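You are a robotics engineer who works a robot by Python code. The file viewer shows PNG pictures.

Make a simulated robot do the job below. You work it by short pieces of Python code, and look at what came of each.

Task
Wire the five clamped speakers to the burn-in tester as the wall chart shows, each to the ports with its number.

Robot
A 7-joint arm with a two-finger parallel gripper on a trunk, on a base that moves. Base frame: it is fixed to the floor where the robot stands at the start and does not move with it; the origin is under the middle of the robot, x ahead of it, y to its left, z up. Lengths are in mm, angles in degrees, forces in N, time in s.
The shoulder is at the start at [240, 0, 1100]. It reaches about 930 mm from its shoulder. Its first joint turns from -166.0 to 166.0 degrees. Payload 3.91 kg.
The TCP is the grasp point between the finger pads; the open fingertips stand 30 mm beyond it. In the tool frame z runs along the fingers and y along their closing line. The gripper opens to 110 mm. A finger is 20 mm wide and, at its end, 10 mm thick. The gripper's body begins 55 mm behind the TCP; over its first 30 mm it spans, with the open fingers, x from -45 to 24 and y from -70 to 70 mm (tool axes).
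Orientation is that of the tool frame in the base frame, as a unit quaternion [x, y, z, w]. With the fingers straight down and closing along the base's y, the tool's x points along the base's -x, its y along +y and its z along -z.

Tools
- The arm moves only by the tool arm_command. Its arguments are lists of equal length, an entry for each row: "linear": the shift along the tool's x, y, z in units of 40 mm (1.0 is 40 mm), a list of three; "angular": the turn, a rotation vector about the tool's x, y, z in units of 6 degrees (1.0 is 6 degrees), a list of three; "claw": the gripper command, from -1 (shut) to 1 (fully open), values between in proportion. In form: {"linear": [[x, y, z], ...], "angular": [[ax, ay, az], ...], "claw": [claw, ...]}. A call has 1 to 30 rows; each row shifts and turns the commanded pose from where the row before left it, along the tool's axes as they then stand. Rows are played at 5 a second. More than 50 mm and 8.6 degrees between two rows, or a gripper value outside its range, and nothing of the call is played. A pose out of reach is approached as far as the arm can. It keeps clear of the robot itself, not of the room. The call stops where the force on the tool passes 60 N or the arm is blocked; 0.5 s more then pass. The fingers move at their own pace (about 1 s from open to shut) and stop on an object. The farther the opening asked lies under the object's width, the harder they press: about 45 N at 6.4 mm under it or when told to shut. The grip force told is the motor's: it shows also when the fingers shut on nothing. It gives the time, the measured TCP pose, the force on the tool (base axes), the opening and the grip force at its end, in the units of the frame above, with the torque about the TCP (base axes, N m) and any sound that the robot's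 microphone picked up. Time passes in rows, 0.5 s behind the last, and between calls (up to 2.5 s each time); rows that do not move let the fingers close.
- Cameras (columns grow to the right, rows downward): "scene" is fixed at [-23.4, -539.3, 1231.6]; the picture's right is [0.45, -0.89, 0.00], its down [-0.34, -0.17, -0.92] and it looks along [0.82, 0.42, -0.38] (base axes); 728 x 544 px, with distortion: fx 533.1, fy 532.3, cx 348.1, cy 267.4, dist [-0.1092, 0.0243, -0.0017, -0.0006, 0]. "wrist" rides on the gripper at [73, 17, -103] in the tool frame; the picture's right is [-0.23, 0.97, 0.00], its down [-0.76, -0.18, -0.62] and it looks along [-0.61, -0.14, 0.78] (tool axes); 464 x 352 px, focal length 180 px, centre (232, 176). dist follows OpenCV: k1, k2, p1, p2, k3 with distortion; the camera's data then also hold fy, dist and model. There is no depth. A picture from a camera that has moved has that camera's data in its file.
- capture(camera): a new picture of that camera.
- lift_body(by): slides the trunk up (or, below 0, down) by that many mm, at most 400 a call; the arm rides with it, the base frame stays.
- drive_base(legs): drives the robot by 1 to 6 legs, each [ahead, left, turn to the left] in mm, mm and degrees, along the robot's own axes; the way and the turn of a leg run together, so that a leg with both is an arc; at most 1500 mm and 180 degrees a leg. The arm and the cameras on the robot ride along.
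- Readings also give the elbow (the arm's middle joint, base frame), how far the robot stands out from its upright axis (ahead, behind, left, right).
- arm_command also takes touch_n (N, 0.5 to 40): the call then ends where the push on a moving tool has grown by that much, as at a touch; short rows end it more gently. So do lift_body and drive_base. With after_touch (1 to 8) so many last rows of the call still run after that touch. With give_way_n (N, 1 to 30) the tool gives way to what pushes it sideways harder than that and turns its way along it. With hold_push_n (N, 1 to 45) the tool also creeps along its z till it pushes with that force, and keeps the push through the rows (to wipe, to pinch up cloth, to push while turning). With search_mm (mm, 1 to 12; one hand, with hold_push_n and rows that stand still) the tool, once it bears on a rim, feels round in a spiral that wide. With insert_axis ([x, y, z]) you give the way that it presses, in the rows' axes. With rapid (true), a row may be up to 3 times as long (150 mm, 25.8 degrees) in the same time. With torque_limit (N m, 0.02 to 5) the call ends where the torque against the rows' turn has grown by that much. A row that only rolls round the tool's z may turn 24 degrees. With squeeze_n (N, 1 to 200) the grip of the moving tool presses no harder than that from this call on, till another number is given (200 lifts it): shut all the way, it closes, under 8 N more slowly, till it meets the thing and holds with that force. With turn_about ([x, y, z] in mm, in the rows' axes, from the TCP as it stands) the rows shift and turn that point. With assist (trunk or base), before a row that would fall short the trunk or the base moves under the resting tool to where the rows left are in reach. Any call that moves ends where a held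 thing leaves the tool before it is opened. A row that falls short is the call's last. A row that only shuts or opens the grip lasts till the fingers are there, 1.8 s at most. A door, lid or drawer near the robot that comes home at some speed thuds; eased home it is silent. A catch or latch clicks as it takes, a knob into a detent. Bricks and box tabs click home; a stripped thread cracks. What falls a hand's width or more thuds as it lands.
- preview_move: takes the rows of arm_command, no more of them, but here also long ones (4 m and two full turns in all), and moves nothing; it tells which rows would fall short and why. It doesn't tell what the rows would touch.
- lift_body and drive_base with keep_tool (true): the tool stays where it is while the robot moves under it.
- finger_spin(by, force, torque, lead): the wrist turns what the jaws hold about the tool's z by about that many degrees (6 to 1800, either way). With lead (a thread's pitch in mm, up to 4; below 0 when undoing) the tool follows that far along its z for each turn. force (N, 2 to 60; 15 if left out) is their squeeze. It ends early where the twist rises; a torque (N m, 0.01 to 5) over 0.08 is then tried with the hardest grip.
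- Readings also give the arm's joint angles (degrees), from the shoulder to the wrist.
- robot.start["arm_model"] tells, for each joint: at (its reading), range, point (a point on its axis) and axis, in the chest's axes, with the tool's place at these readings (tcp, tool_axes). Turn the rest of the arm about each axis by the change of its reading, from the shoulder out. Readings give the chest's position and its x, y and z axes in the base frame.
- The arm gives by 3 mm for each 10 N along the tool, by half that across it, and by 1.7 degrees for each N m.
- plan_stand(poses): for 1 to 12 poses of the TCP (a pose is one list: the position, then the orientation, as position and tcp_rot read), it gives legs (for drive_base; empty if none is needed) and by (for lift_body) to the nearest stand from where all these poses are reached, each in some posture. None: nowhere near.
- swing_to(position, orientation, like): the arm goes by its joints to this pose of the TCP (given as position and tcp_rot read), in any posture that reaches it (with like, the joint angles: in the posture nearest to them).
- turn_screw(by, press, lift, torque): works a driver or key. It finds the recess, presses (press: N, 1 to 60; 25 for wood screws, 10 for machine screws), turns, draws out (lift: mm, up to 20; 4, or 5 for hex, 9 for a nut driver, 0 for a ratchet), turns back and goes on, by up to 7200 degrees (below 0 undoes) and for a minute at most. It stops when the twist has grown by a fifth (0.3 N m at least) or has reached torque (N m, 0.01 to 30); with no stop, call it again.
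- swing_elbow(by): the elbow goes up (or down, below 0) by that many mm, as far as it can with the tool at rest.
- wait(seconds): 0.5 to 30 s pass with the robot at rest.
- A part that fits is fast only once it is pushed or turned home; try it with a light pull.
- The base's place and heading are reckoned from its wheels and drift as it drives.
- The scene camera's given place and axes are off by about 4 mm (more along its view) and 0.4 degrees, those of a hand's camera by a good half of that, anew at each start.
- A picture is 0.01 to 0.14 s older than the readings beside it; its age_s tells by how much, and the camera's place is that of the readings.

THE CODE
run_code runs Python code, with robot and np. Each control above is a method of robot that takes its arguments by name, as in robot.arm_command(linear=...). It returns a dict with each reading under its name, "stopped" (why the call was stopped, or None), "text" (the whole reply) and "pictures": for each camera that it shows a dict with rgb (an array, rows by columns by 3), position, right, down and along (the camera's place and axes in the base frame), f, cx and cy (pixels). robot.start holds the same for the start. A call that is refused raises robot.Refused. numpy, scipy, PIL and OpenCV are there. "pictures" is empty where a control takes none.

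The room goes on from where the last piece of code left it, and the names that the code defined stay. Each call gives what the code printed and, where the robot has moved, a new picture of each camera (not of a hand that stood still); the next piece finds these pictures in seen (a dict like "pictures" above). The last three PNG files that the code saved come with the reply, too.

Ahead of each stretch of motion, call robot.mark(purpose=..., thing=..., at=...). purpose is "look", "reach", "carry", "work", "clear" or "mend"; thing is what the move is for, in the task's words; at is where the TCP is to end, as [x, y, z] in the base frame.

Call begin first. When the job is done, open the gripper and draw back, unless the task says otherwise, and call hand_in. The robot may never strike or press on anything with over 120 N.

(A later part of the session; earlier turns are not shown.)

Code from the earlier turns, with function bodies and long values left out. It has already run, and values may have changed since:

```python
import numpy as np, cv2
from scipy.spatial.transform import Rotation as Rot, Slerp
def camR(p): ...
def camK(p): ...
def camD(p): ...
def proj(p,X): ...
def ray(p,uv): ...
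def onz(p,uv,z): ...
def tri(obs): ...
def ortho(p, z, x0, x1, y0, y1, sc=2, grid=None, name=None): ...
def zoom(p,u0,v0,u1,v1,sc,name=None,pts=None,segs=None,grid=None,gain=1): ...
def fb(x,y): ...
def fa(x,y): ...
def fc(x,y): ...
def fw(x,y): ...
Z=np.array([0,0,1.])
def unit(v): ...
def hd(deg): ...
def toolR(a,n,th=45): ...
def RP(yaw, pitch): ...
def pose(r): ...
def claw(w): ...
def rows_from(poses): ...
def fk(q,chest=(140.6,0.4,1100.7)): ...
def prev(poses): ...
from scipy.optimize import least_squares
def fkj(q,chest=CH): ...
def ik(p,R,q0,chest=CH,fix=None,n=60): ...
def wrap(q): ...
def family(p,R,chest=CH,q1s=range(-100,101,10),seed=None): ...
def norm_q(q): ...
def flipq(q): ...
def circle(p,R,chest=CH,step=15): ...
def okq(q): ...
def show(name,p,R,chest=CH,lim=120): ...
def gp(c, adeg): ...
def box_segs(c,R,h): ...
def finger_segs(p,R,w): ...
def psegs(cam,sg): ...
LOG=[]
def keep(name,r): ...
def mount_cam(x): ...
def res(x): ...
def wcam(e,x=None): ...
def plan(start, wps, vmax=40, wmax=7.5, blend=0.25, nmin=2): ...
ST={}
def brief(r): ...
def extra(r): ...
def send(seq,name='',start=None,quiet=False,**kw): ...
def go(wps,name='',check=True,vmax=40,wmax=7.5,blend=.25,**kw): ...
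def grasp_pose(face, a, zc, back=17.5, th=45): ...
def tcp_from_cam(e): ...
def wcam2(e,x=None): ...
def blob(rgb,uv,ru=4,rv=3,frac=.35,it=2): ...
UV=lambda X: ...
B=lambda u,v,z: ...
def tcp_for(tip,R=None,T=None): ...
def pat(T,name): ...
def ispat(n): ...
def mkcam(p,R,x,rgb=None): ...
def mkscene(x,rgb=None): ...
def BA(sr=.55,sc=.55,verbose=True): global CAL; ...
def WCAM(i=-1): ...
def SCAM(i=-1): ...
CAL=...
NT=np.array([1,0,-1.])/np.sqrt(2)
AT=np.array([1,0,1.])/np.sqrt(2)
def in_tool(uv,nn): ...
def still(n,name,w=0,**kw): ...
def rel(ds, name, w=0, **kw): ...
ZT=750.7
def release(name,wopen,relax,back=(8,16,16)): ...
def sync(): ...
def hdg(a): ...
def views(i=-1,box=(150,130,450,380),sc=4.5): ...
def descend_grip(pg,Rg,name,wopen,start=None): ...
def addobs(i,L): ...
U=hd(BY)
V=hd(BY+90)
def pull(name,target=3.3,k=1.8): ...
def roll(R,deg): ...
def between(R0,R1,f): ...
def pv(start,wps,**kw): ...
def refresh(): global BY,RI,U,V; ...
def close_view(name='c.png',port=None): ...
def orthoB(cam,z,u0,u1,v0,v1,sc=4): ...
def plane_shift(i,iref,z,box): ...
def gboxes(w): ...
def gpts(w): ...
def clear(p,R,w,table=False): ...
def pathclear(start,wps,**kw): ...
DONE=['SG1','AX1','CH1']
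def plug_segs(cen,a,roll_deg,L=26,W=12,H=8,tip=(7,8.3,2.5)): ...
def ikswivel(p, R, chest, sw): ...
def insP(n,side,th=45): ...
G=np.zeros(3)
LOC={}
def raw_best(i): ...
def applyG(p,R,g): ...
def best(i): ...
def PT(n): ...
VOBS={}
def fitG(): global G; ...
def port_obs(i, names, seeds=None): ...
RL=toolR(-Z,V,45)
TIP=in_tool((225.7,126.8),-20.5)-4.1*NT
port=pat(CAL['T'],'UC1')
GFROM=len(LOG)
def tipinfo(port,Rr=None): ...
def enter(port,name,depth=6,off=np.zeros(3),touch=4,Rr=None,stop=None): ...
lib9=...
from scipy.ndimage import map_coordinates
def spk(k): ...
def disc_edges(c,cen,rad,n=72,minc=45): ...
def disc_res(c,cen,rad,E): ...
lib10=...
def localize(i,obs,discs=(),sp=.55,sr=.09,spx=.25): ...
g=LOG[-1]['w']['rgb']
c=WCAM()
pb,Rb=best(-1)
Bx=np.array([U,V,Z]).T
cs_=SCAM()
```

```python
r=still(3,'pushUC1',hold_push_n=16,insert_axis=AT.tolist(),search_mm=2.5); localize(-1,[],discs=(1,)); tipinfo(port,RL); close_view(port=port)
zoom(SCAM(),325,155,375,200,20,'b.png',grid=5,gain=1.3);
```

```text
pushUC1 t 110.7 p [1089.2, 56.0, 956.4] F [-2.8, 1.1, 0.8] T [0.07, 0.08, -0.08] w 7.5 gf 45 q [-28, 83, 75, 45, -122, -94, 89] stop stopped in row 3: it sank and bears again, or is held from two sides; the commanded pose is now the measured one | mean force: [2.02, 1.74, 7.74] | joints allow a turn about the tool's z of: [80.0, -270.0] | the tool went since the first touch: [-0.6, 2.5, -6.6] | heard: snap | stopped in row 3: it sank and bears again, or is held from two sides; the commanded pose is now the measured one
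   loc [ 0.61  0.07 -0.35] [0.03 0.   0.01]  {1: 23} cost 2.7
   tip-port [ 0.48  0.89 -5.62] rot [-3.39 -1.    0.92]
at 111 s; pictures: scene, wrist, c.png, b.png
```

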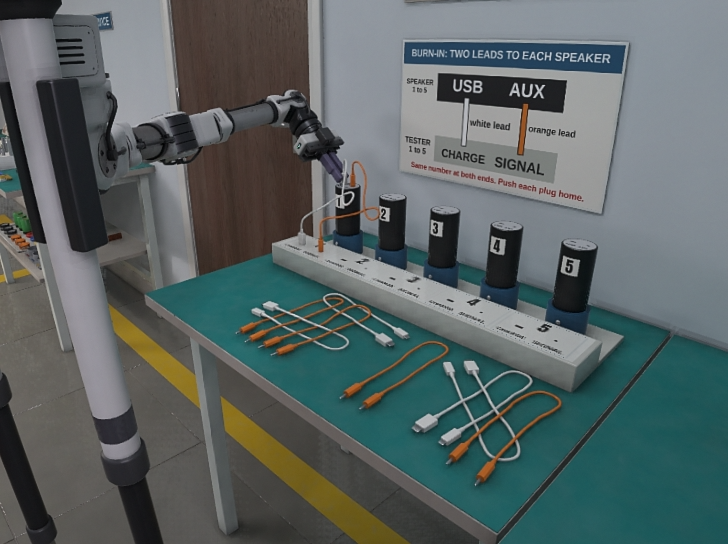

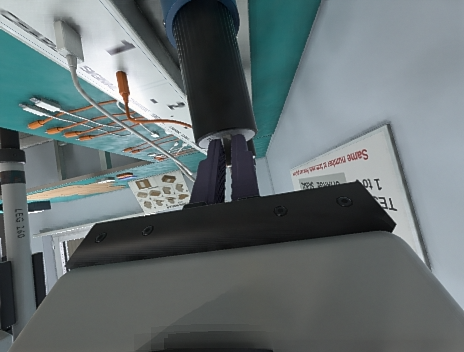

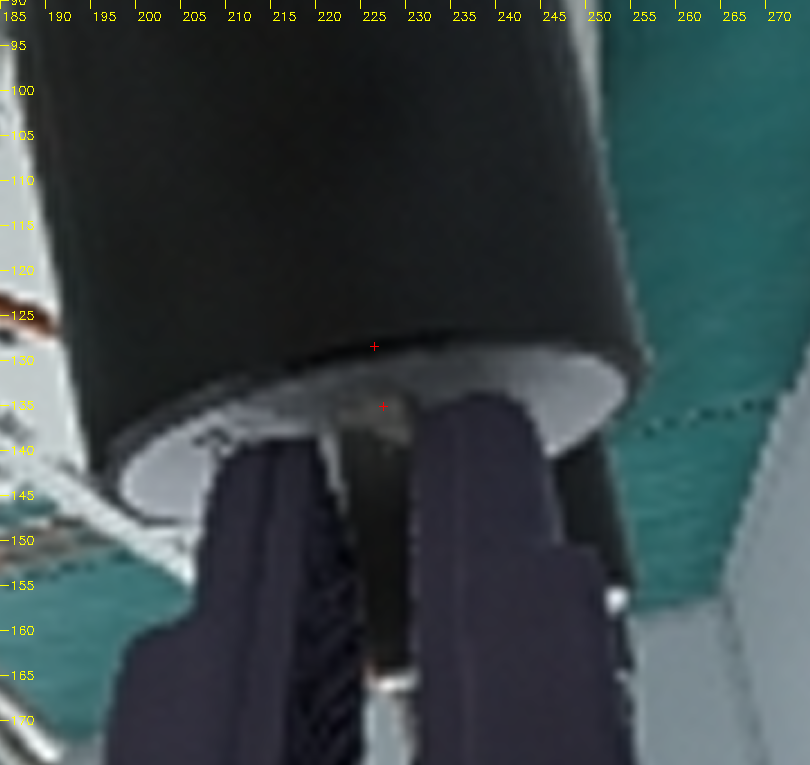

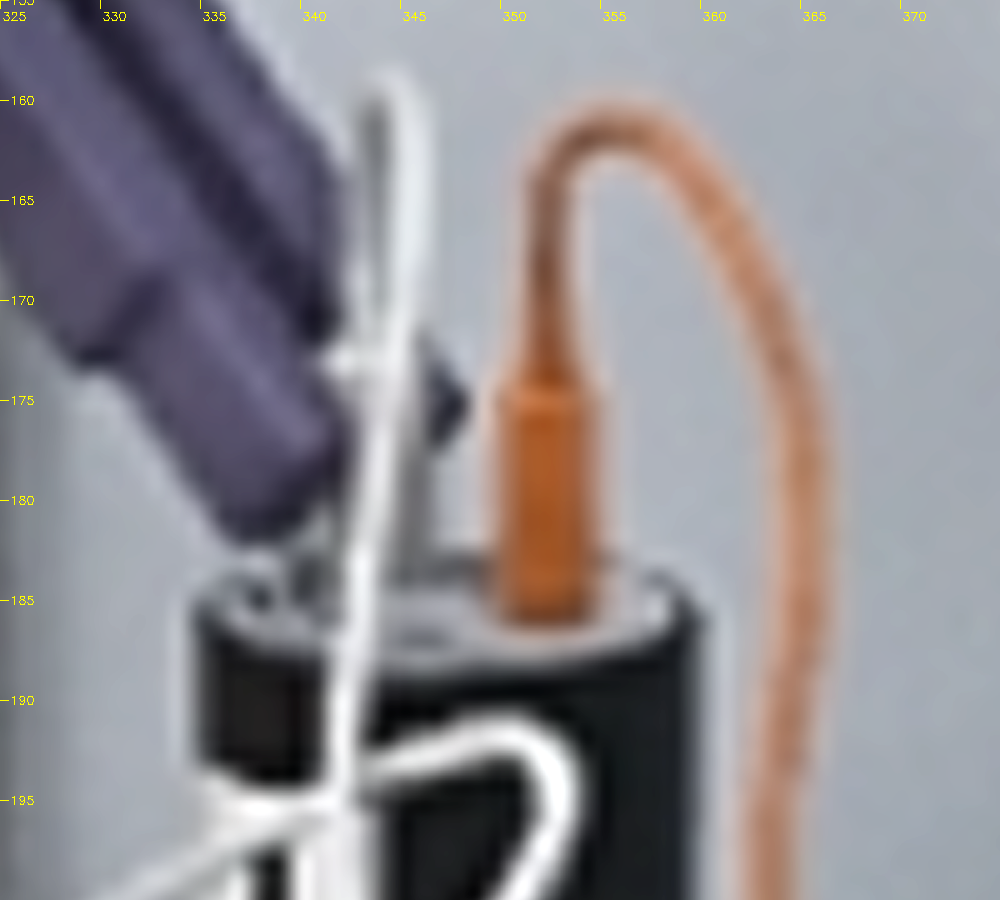

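```python
r=pull('pullUC1',target=3.6); localize(-1,[],discs=(1,)); tipinfo(port,RL); close_view(port=port)
c0=SCAM(); ortho(c0,ZT+5,440,760,-560,-200,sc=4,grid=20,name='a.png');
```

```text
pullUC1 t 111.6 p [1089.0, 55.9, 956.5] F [-0.2, 0.4, -2.7] T [0.13, 0.01, 0.01] w 7.5 gf 46 q [-28, 83, 75, 46, -122, -94, 88] stop None | mean force: [-0.14, 0.24, -2.07] | joints allow a turn about the tool's z of: [80.0, -270.0]
   loc [ 0.31 -0.02 -0.46] [0.03 0.   0.01]  {1: 22} cost 3.0
   tip-port [ 0.49  1.28 -5.39] rot [-3.22 -1.18  1.1 ]
at 112 s; pictures: scene, wrist, c.png, a.png
```

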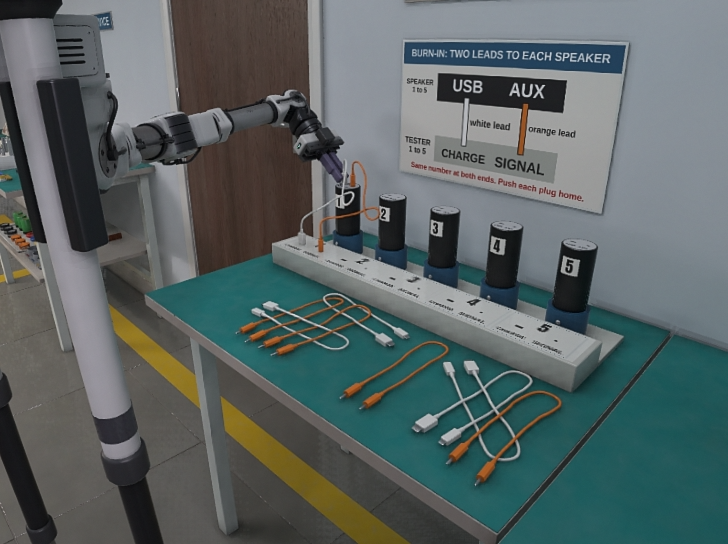

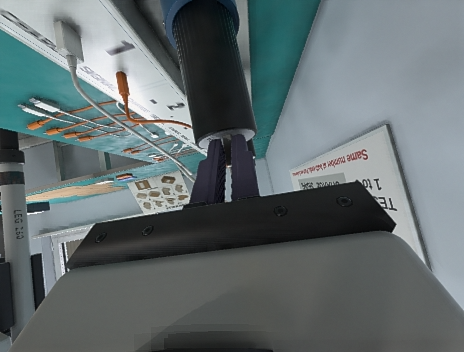

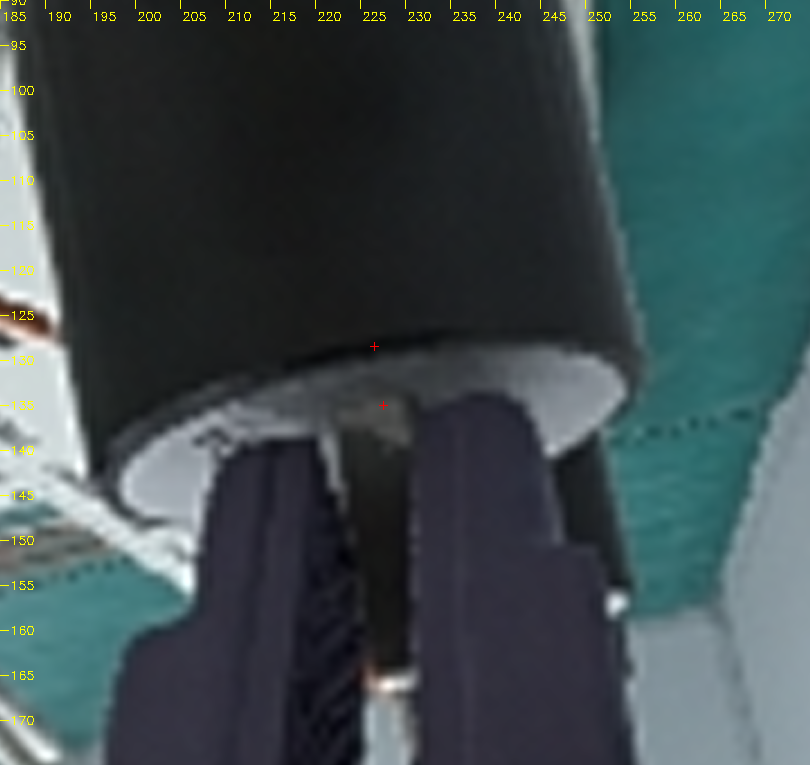

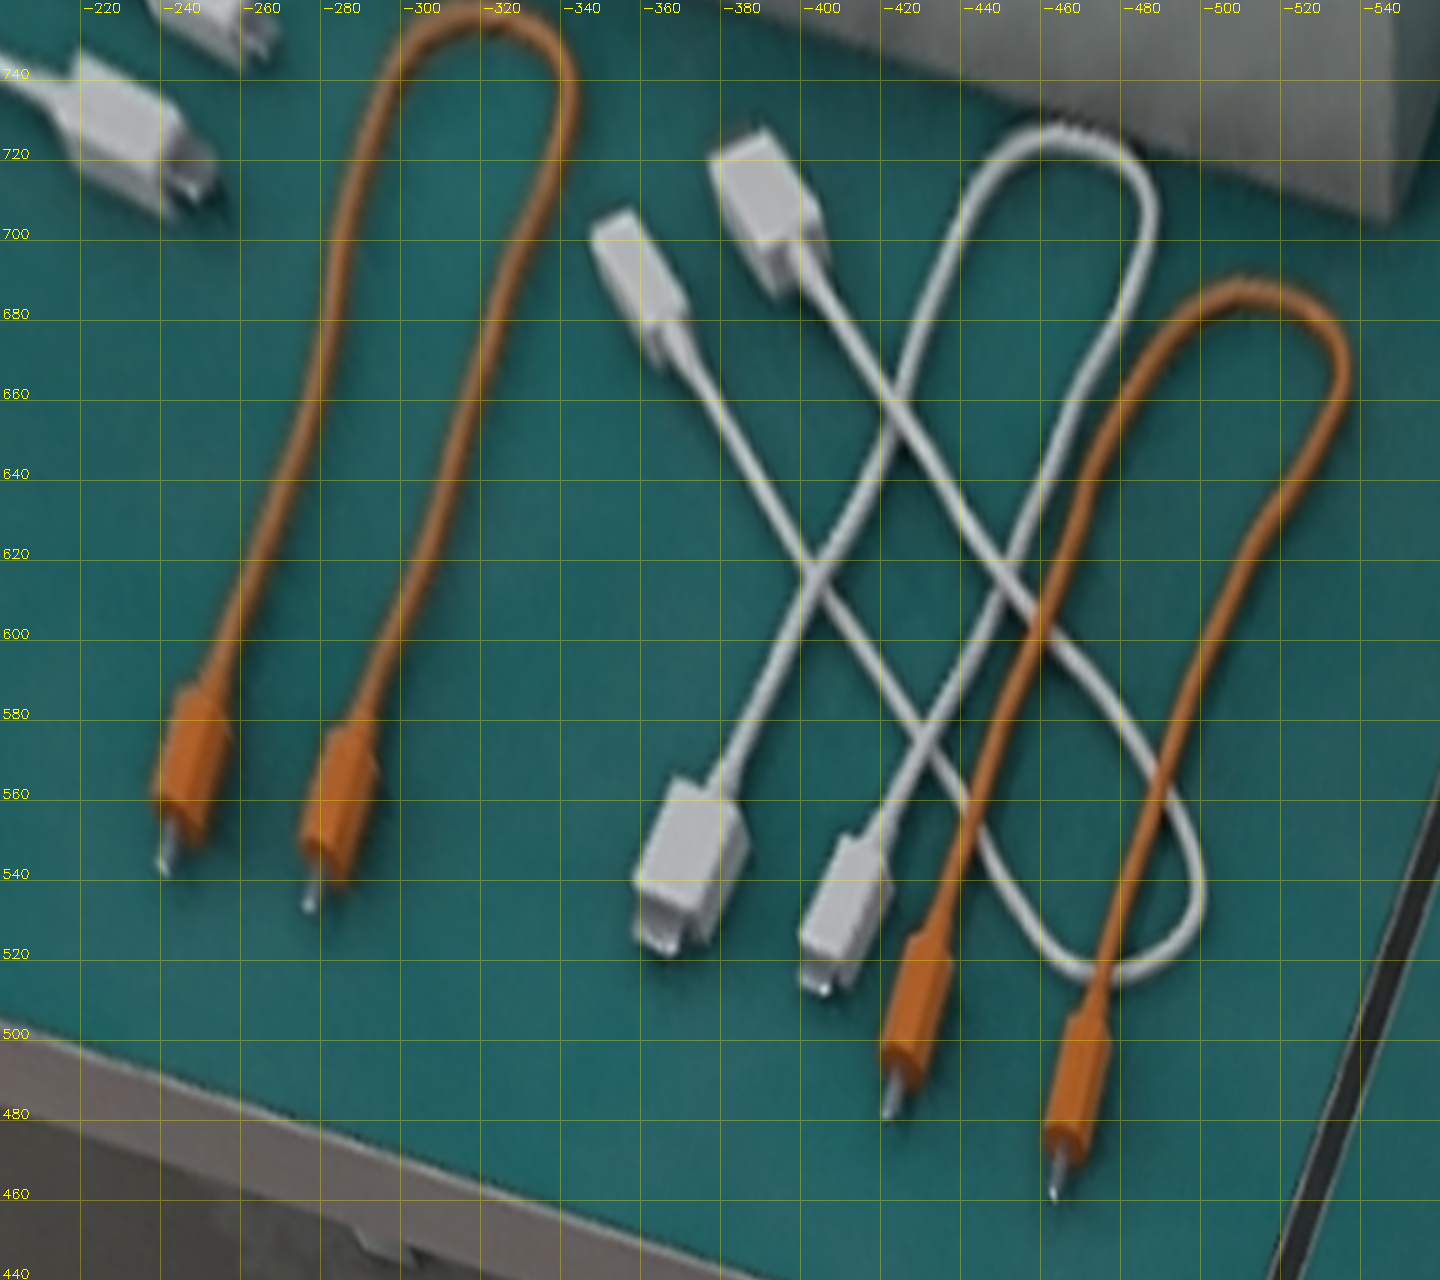

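```python
import inspect
import dis
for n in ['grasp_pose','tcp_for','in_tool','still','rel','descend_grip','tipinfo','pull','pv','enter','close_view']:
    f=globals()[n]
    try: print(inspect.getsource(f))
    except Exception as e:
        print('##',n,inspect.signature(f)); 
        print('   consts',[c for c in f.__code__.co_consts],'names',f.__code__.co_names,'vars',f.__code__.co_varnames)
print(TIP,AT,NT,ST['cur'],len(LOG),G,GFROM)
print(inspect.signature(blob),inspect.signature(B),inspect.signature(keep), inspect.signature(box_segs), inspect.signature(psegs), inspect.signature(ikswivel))
for k in range(1,6): print(k,[ (n,UV(PT(n+str(k))).round(1).tolist()) for n in ('CH','SG','UC','AX')])
```

```text
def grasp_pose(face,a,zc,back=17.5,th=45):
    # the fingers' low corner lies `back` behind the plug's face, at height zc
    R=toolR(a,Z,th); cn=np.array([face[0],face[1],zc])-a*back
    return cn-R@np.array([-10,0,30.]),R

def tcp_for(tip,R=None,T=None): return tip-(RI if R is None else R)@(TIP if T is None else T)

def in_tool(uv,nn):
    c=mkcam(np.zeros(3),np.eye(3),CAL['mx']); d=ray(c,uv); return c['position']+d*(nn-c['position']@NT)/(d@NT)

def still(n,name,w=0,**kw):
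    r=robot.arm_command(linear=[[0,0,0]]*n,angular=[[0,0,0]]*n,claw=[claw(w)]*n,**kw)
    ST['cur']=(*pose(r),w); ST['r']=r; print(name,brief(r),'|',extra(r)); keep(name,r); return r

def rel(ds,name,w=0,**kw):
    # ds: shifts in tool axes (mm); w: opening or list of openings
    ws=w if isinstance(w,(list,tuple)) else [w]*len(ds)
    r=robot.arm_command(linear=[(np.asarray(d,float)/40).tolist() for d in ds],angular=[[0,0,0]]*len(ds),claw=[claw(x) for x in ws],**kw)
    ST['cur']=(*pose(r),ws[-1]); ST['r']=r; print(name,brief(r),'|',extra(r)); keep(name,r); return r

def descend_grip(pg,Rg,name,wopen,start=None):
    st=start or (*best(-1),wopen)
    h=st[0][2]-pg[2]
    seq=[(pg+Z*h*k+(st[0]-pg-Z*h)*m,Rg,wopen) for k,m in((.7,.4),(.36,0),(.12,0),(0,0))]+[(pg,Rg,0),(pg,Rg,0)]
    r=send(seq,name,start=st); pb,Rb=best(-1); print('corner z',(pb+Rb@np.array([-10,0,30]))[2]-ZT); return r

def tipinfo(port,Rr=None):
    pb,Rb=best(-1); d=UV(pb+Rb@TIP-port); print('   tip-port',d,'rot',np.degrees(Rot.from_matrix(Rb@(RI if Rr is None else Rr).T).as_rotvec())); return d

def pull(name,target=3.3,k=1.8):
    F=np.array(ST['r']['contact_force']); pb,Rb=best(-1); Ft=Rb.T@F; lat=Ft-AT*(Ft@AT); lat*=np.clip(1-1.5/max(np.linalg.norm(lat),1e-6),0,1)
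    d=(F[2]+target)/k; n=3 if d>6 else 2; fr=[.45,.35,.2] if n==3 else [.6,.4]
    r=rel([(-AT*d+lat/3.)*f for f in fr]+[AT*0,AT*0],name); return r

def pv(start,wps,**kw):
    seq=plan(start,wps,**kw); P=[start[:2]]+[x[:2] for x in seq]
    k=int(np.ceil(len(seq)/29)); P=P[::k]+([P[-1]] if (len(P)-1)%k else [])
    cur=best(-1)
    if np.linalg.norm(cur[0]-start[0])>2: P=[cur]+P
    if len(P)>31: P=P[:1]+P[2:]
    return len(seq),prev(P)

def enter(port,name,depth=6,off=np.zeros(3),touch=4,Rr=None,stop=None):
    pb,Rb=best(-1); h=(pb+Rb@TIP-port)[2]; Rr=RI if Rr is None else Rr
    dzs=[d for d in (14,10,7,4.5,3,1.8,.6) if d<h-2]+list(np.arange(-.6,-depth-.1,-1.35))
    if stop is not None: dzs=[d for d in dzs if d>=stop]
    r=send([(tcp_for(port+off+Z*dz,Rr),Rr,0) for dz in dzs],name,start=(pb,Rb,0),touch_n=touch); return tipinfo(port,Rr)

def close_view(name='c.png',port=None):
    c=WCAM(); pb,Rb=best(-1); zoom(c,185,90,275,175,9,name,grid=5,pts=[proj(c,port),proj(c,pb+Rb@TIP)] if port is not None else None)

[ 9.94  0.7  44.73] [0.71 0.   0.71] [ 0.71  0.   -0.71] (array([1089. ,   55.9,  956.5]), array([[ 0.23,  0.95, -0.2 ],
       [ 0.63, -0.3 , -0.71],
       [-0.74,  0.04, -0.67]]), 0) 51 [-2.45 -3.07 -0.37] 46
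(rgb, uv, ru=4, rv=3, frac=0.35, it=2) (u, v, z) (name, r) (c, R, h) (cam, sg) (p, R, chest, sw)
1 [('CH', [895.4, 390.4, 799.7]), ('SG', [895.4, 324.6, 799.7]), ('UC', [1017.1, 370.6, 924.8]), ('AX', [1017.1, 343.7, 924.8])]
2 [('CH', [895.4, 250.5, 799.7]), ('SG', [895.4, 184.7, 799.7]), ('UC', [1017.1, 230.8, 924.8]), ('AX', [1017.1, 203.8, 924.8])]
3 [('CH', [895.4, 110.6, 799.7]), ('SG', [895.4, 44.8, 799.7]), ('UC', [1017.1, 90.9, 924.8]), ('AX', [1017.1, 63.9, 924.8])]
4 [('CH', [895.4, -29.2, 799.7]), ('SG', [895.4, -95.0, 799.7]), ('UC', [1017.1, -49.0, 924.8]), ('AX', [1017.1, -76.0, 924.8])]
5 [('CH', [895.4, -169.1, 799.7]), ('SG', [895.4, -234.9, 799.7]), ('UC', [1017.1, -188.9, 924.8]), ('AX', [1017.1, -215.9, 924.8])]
at 112 s; pictures: none, as the robot has not moved
```

```python
DONE.append('UC1') if 'UC1' not in DONE else None
c=SCAM(); zoom(c,100,100,728,544,2.2,'a.png',grid=20)
ortho(c,ZT+4,420,900,-600,100,2,50,'b.png')
zoom(WCAM(),0,0,464,352,2.5,'c.png',grid=20)
print(ST['r']['text'])
```

```text
t: 111.6
position: [1089.0, 55.9, 956.5]
tcp_rot: [0.741, 0.536, -0.316, 0.254]
contact_force: [-0.2, 0.4, -2.7]
mean force: [-0.14, 0.24, -2.07]
ft_torque: [0.13, 0.01, 0.01]
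gripper_width: 7.5
gripper_force: 45.5
joint angles: [-28.4, 83.3, 74.7, 45.5, -122.3, -93.9, 88.5]
elbow: [774.6, 261.4, 1065.7]
joints allow a turn about the tool's z of: [80.0, -270.0]
trunk travel left (down, up): [-614.0, 68.0]
robot x, y, heading: [204.7, 122.8, 0.0]
stands out: [978.0, 340.0, 340.0, 340.0]
chest position: [343.2, 122.1, 1099.1]
chest axes: [[1.0, 0.0037, -0.0002], [-0.0037, 1.0, 0.0], [0.0002, 0.0, 1.0]]
at 112 s; pictures: a.png, b.png, c.png
```

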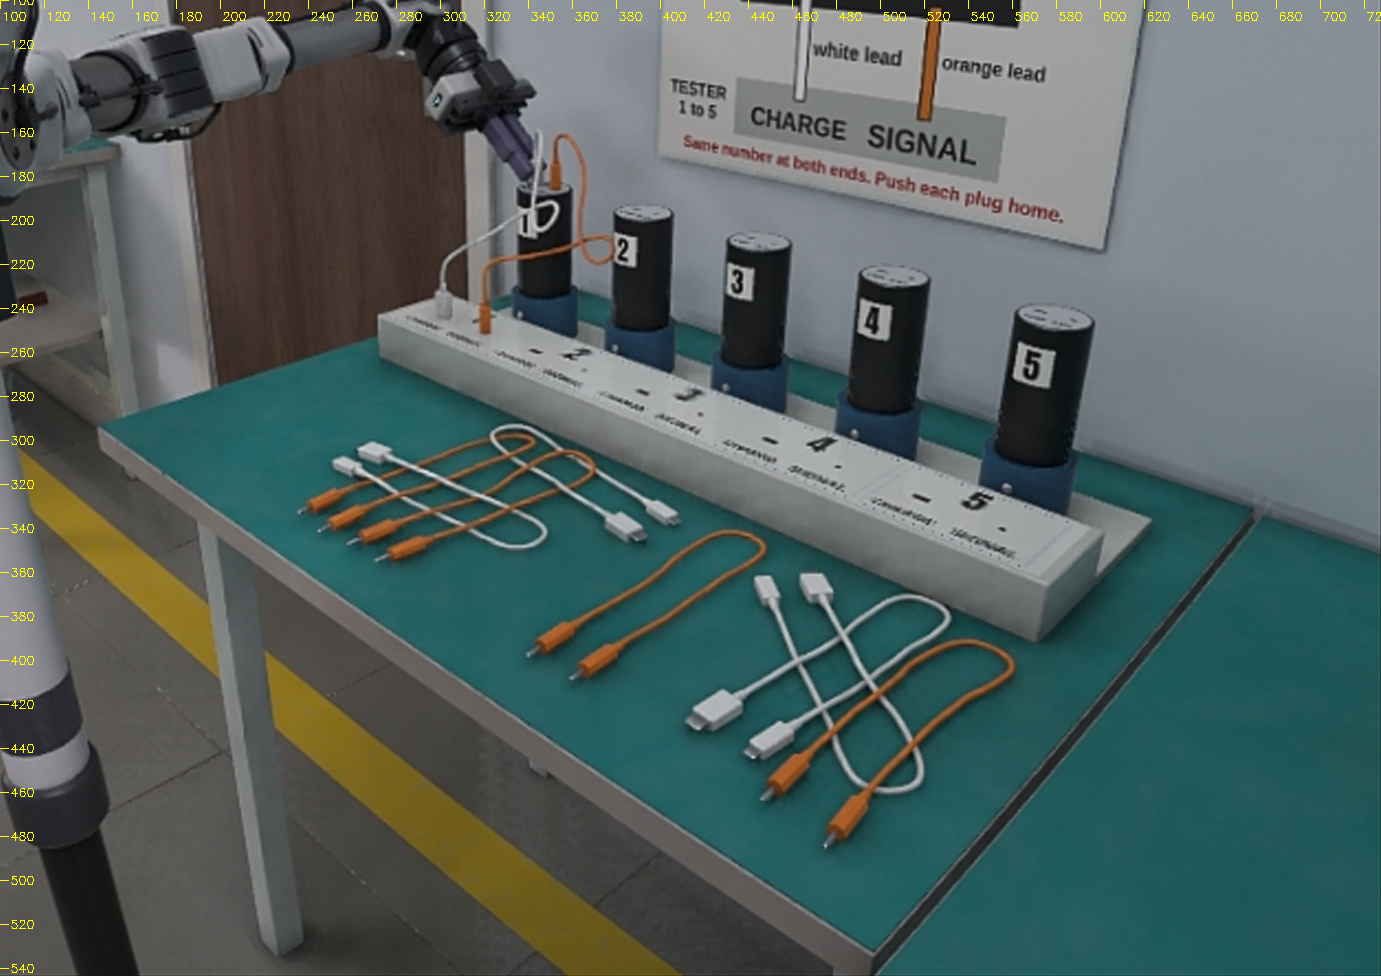

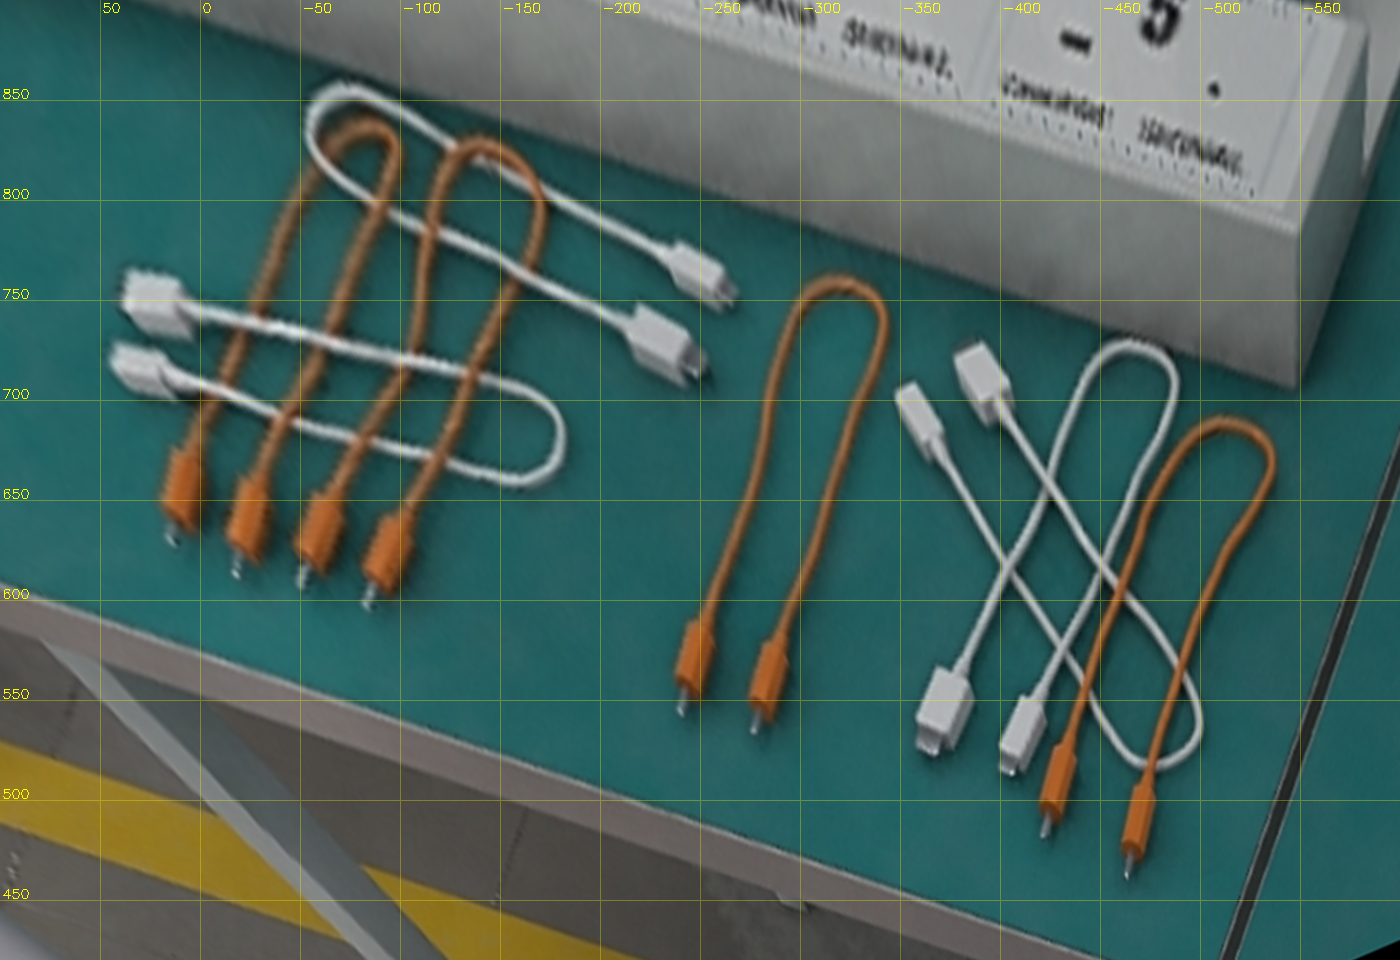

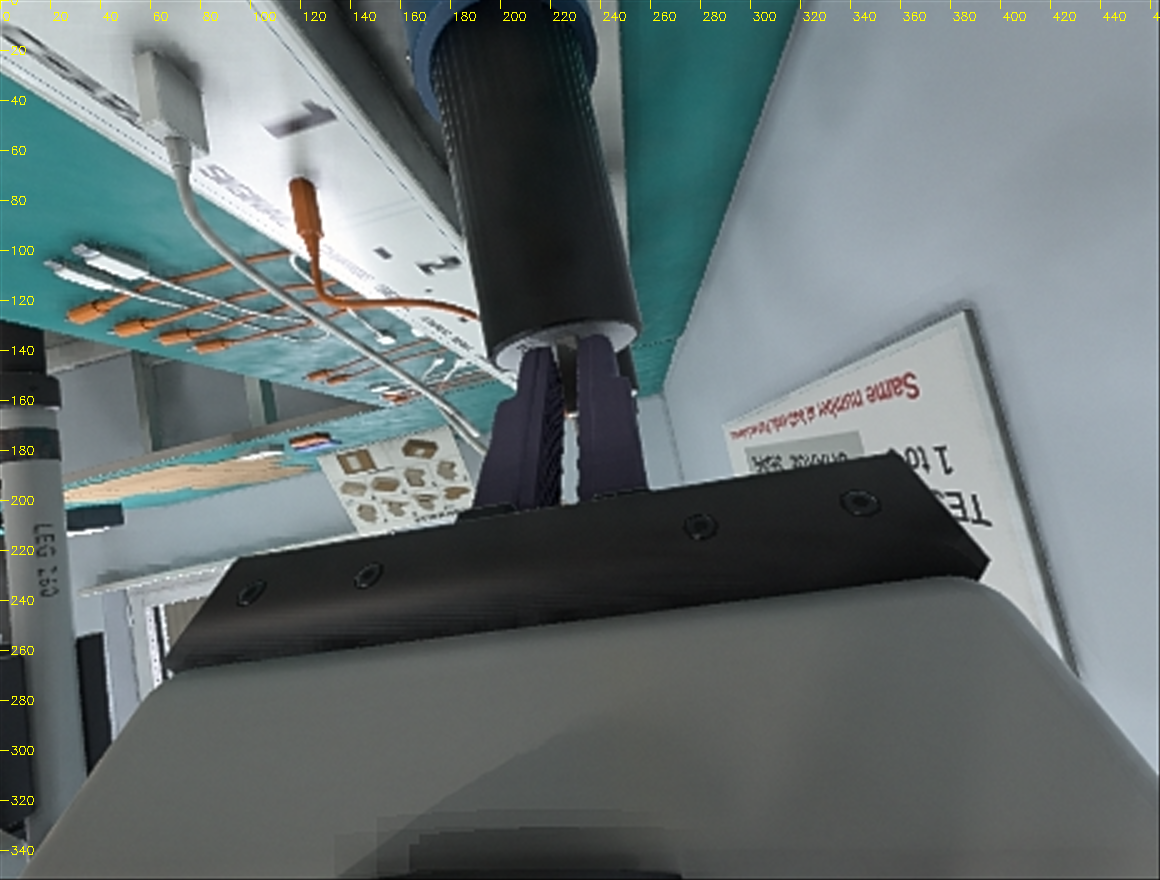

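```python
r=release('small USB plug in speaker 1',16,1.2)
zoom(SCAM(),270,110,420,270,6,'b.png',grid=20); zoom(WCAM(),100,20,340,220,4,'a.png',grid=20)
print(UV(best(-1)[0]))
```

```text
release t 113.5 p [1096.1, 83.1, 984.1] F [0.8, 1.3, -0.5] T [0.01, 0.0, 0.0] w 15.7 gf 0 q [-27, 86, 73, 39, -122, -99, 91] stop None | joints allow a turn about the tool's z of: [80.0, -270.0]
[1012.44  425.52  984.32]
at 113 s; pictures: scene, wrist, b.png, a.png
```

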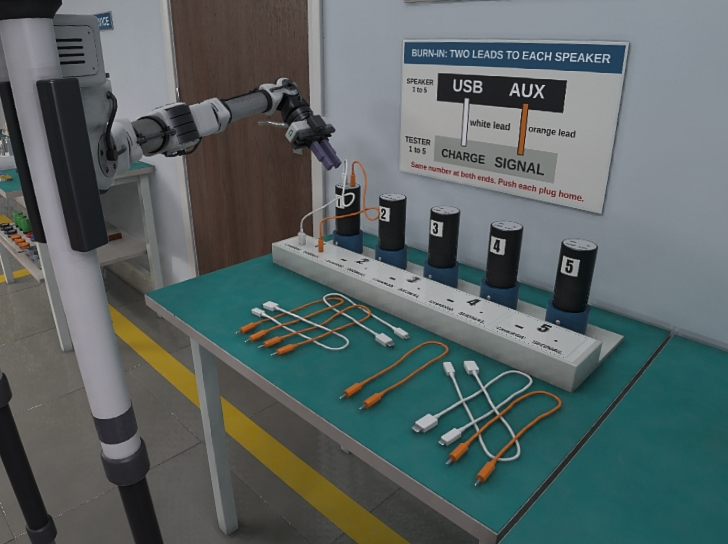

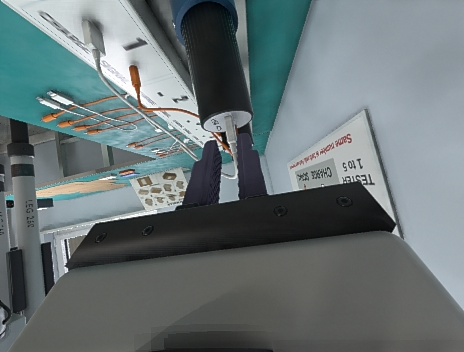

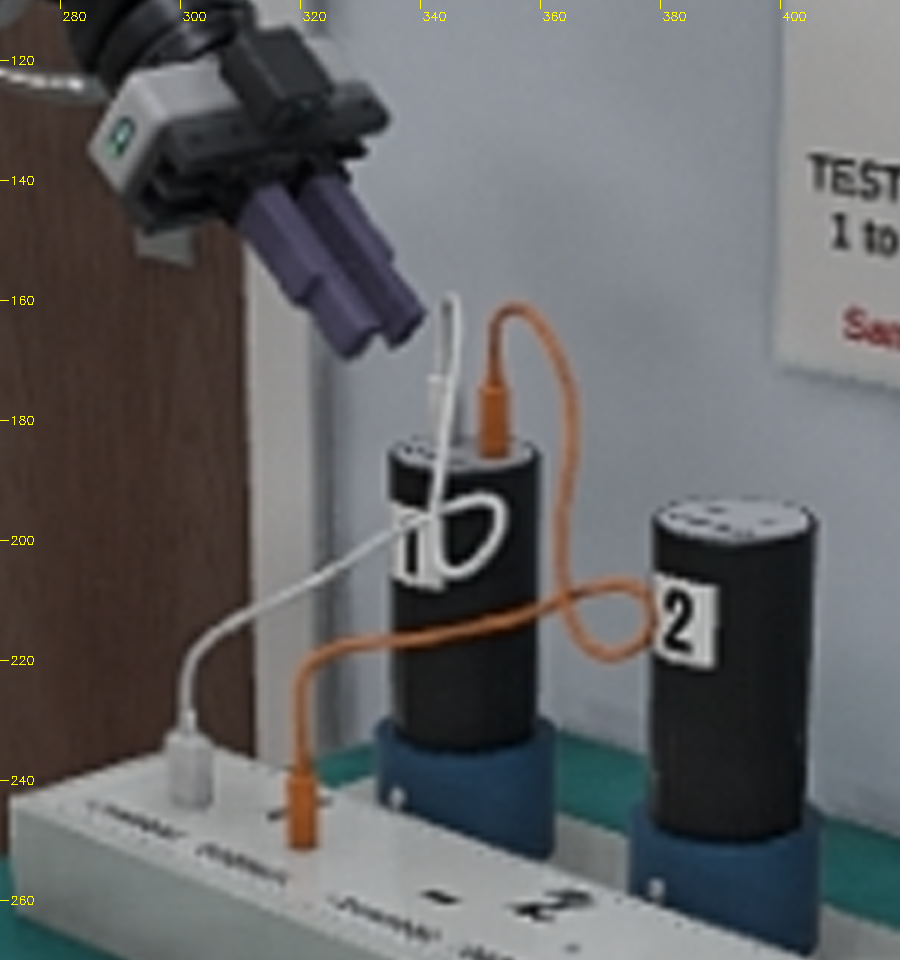

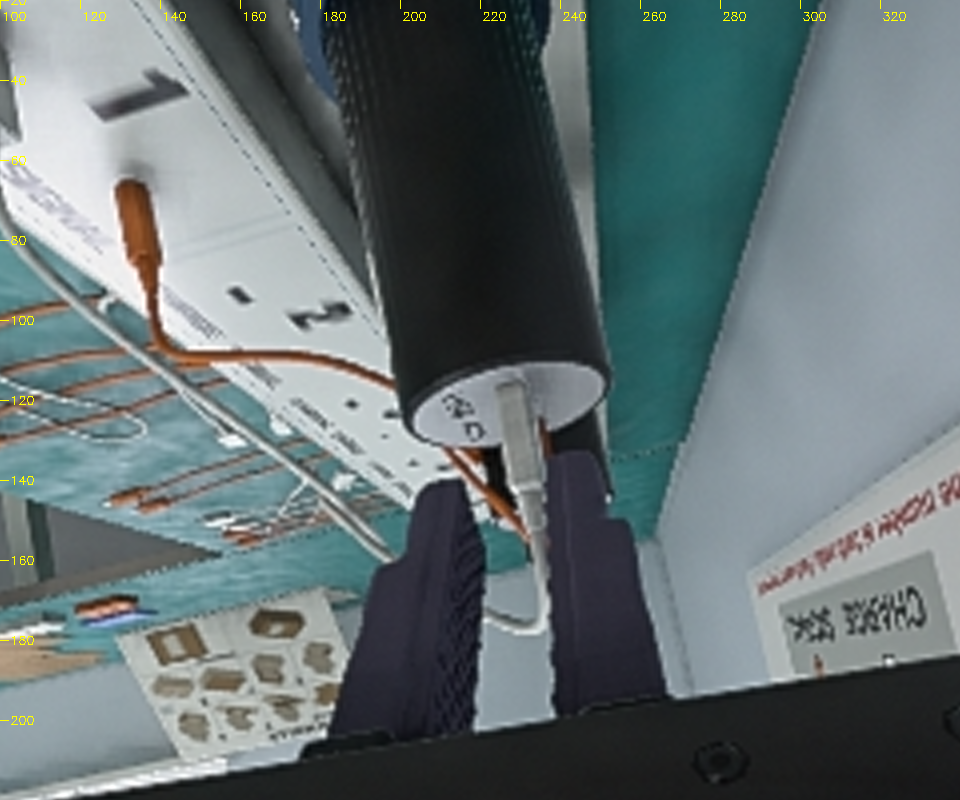

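```python
c=SCAM(); zoom(c,400,400,530,500,9,'a.png',grid=10)
sync(); p0,R0,w0=ST['cur']
for face in [(493,-425),(474,-466)]:
    pg,Rg=grasp_pose(face,hd(167),ZT+.7,18.5)
    wps=[(B(860,440,1010),between(R0,Rg,.15),20),(B(720,200,990),between(R0,Rg,.5),24),(pg+Z*110+V*70+U*10,between(R0,Rg,.95),24),(pg+Z*24,Rg,24)]
    print(pg,np.degrees(Rot.from_matrix(Rg@R0.T).as_rotvec()),pv(ST['cur'],wps,vmax=46,wmax=8), pathclear(ST['cur'],wps))
```

```text
[ 524.81 -432.34  779.68] [87.63 52.36 72.79] (23, 'every row is in reach') (26, 0, (24.8, 'UC1', np.str_('tipR')))
[ 505.81 -473.34  779.68] [87.63 52.36 72.79] (24, 'every row is in reach') (27, 0, (24.8, 'UC1', np.str_('tipR')))
at 113 s; pictures: scene, wrist, a.png
```

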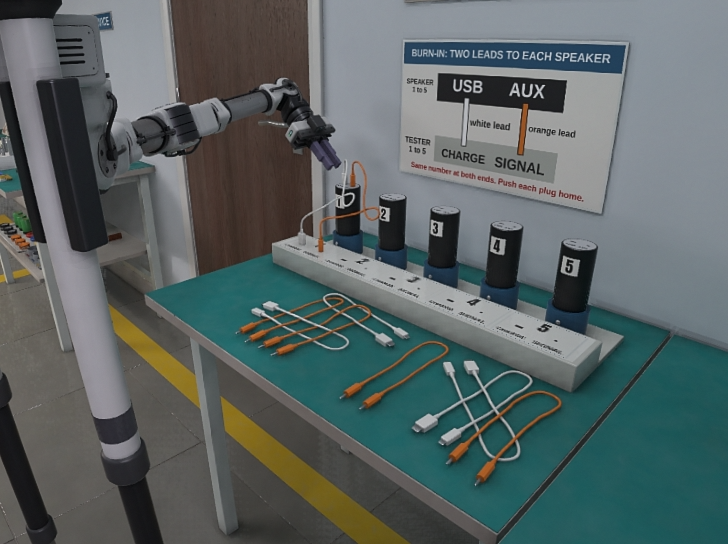

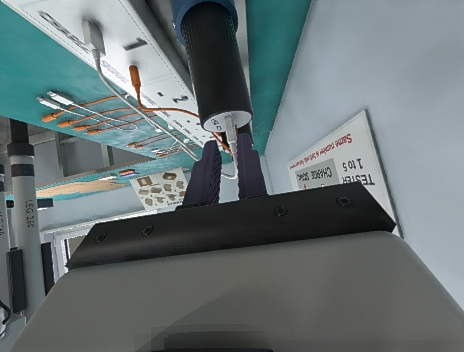

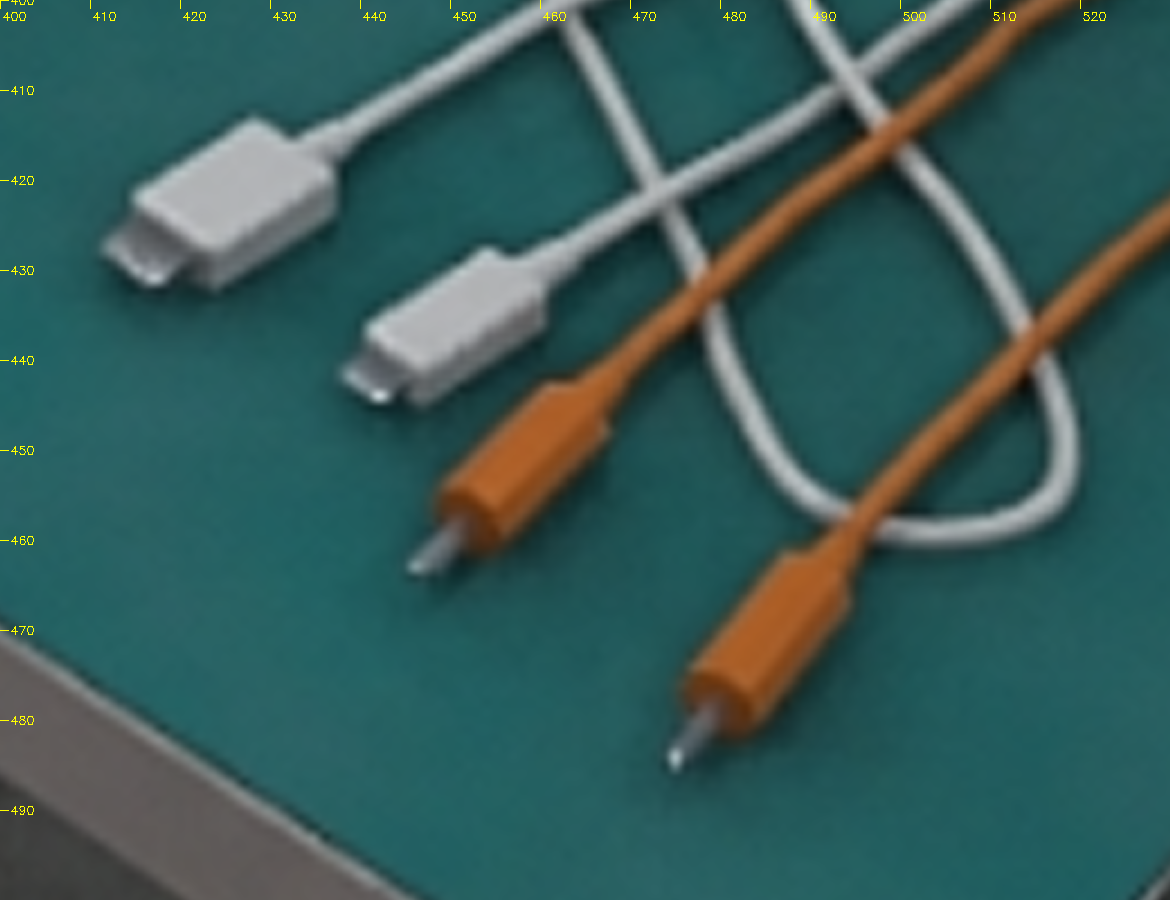

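```python
c=SCAM(); tip=onz(c,(475,484.5),ZT+5.5); fc=onz(c,(479.6,478.2),ZT+5.5); rear=onz(c,(495.5,457.8),ZT+5)
a=unit((tip-rear)*[1,1,0]); print(tip,fc,rear,hdg(a))
pg,Rg=grasp_pose(fc,a,ZT+.7,18.5)
sync(); p0,R0,w0=ST['cur']
wps=[(B(860,440,1010),between(R0,Rg,.15),20),(B(720,200,990),between(R0,Rg,.5),24),(pg+Z*110+V*70+U*10,between(R0,Rg,.95),24),(pg+Z*24,Rg,24)]
robot.mark(purpose='reach',thing='orange lead for speaker 5, tester end',at=pg.round(1).tolist())
r=go(wps,'to O5',vmax=46,wmax=8)
c=WCAM(); zoom(c,170,50,290,170,8,'a.png',grid=10,pts=proj(c,np.array([tip,fc,rear])))
print(best(-1)[0]-pg)
```

```text
[ 460.64 -463.41  756.2 ] [ 473.01 -465.8   756.2 ] [ 516.62 -475.21  755.7 ] 168.09189168277965
to O5 24 rows t 118.8 p [510.2, -469.9, 802.5] F [0.2, -0.7, -0.3] T [0.01, -0.02, 0.03] w 23.7 gf 0 q [45, 84, 107, 54, -140, -79, -76] stop None | joints allow a turn about the tool's z of: [250.0, -100.0]
    err [ 5.26  2.63 -1.18] [-0.19 -0.41  0.16]
[ 1.09  2.44 23.03]
at 119 s; pictures: scene, wrist, a.png
```

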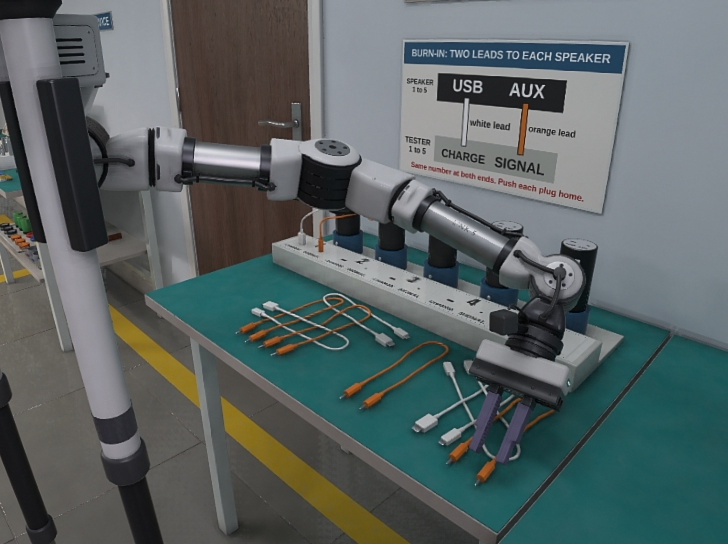

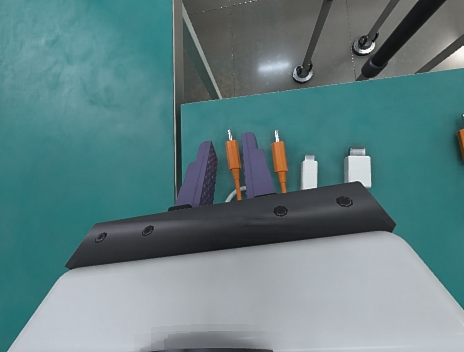

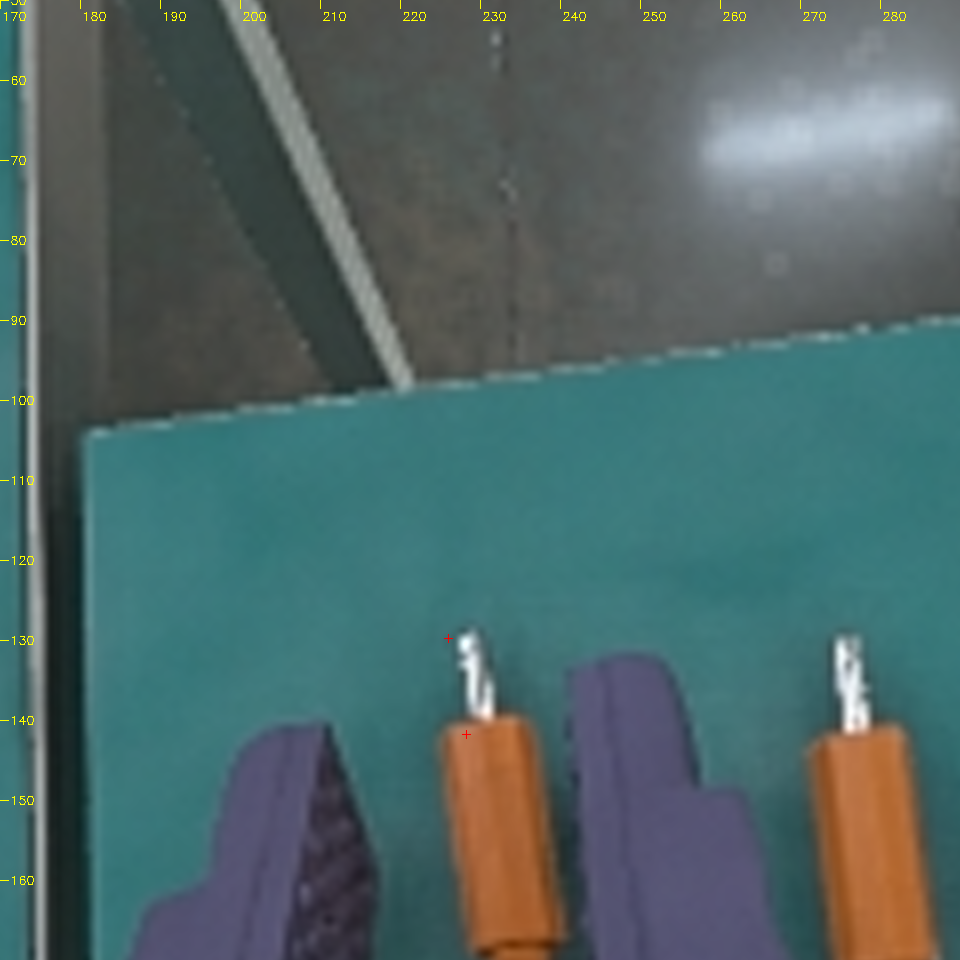

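```python
c=WCAM(); tip=onz(c,(228.3,128.8),ZT+5.3); ft=onz(c,(230.6,139.4),ZT+8.5); rear=onz(c,(234.7,167.7),ZT+8.5)
a=unit((ft-rear)*[1,1,0]); print(tip,ft,rear,hdg(a),hdg(tip-rear),np.linalg.norm((tip-ft)[:2]),np.linalg.norm(ft-rear))
a=hd((hdg(a)+hdg(tip-rear))/2); fc=(tip-a*14+ft)/2
pg,Rg=grasp_pose(fc,a,ZT+.7,18.5); print(pg-best(-1)[0])
assert np.linalg.norm((pg-best(-1)[0])[:2])<5
r=descend_grip(pg,Rg,'grip O5a',24)
close_view('a.png')
```

```text
[ 460.62 -460.92  756.  ] [ 472.74 -462.62  759.2 ] [ 500.1  -469.13  759.2 ] 166.61830880688717 168.26276438449344 12.23965715452783 28.126694661063233
[ -0.66  -0.3  -23.03]
grip O5a 6 rows t 120.6 p [510.4, -470.8, 779.5] F [-0.6, -0.1, -0.9] T [-0.03, 0.0, -0.03] w 10.8 gf 45 q [46, 81, 106, 51, -140, -80, -74] stop None | mean force: [-0.01, -0.14, 0.03] | joints allow a turn about the tool's z of: [250.0, -100.0]
    err [ 5.03 -0.41 -0.18] [-0.03  0.3   0.41]
corner z 1.1554699664509371
at 121 s; pictures: scene, wrist, a.png
```

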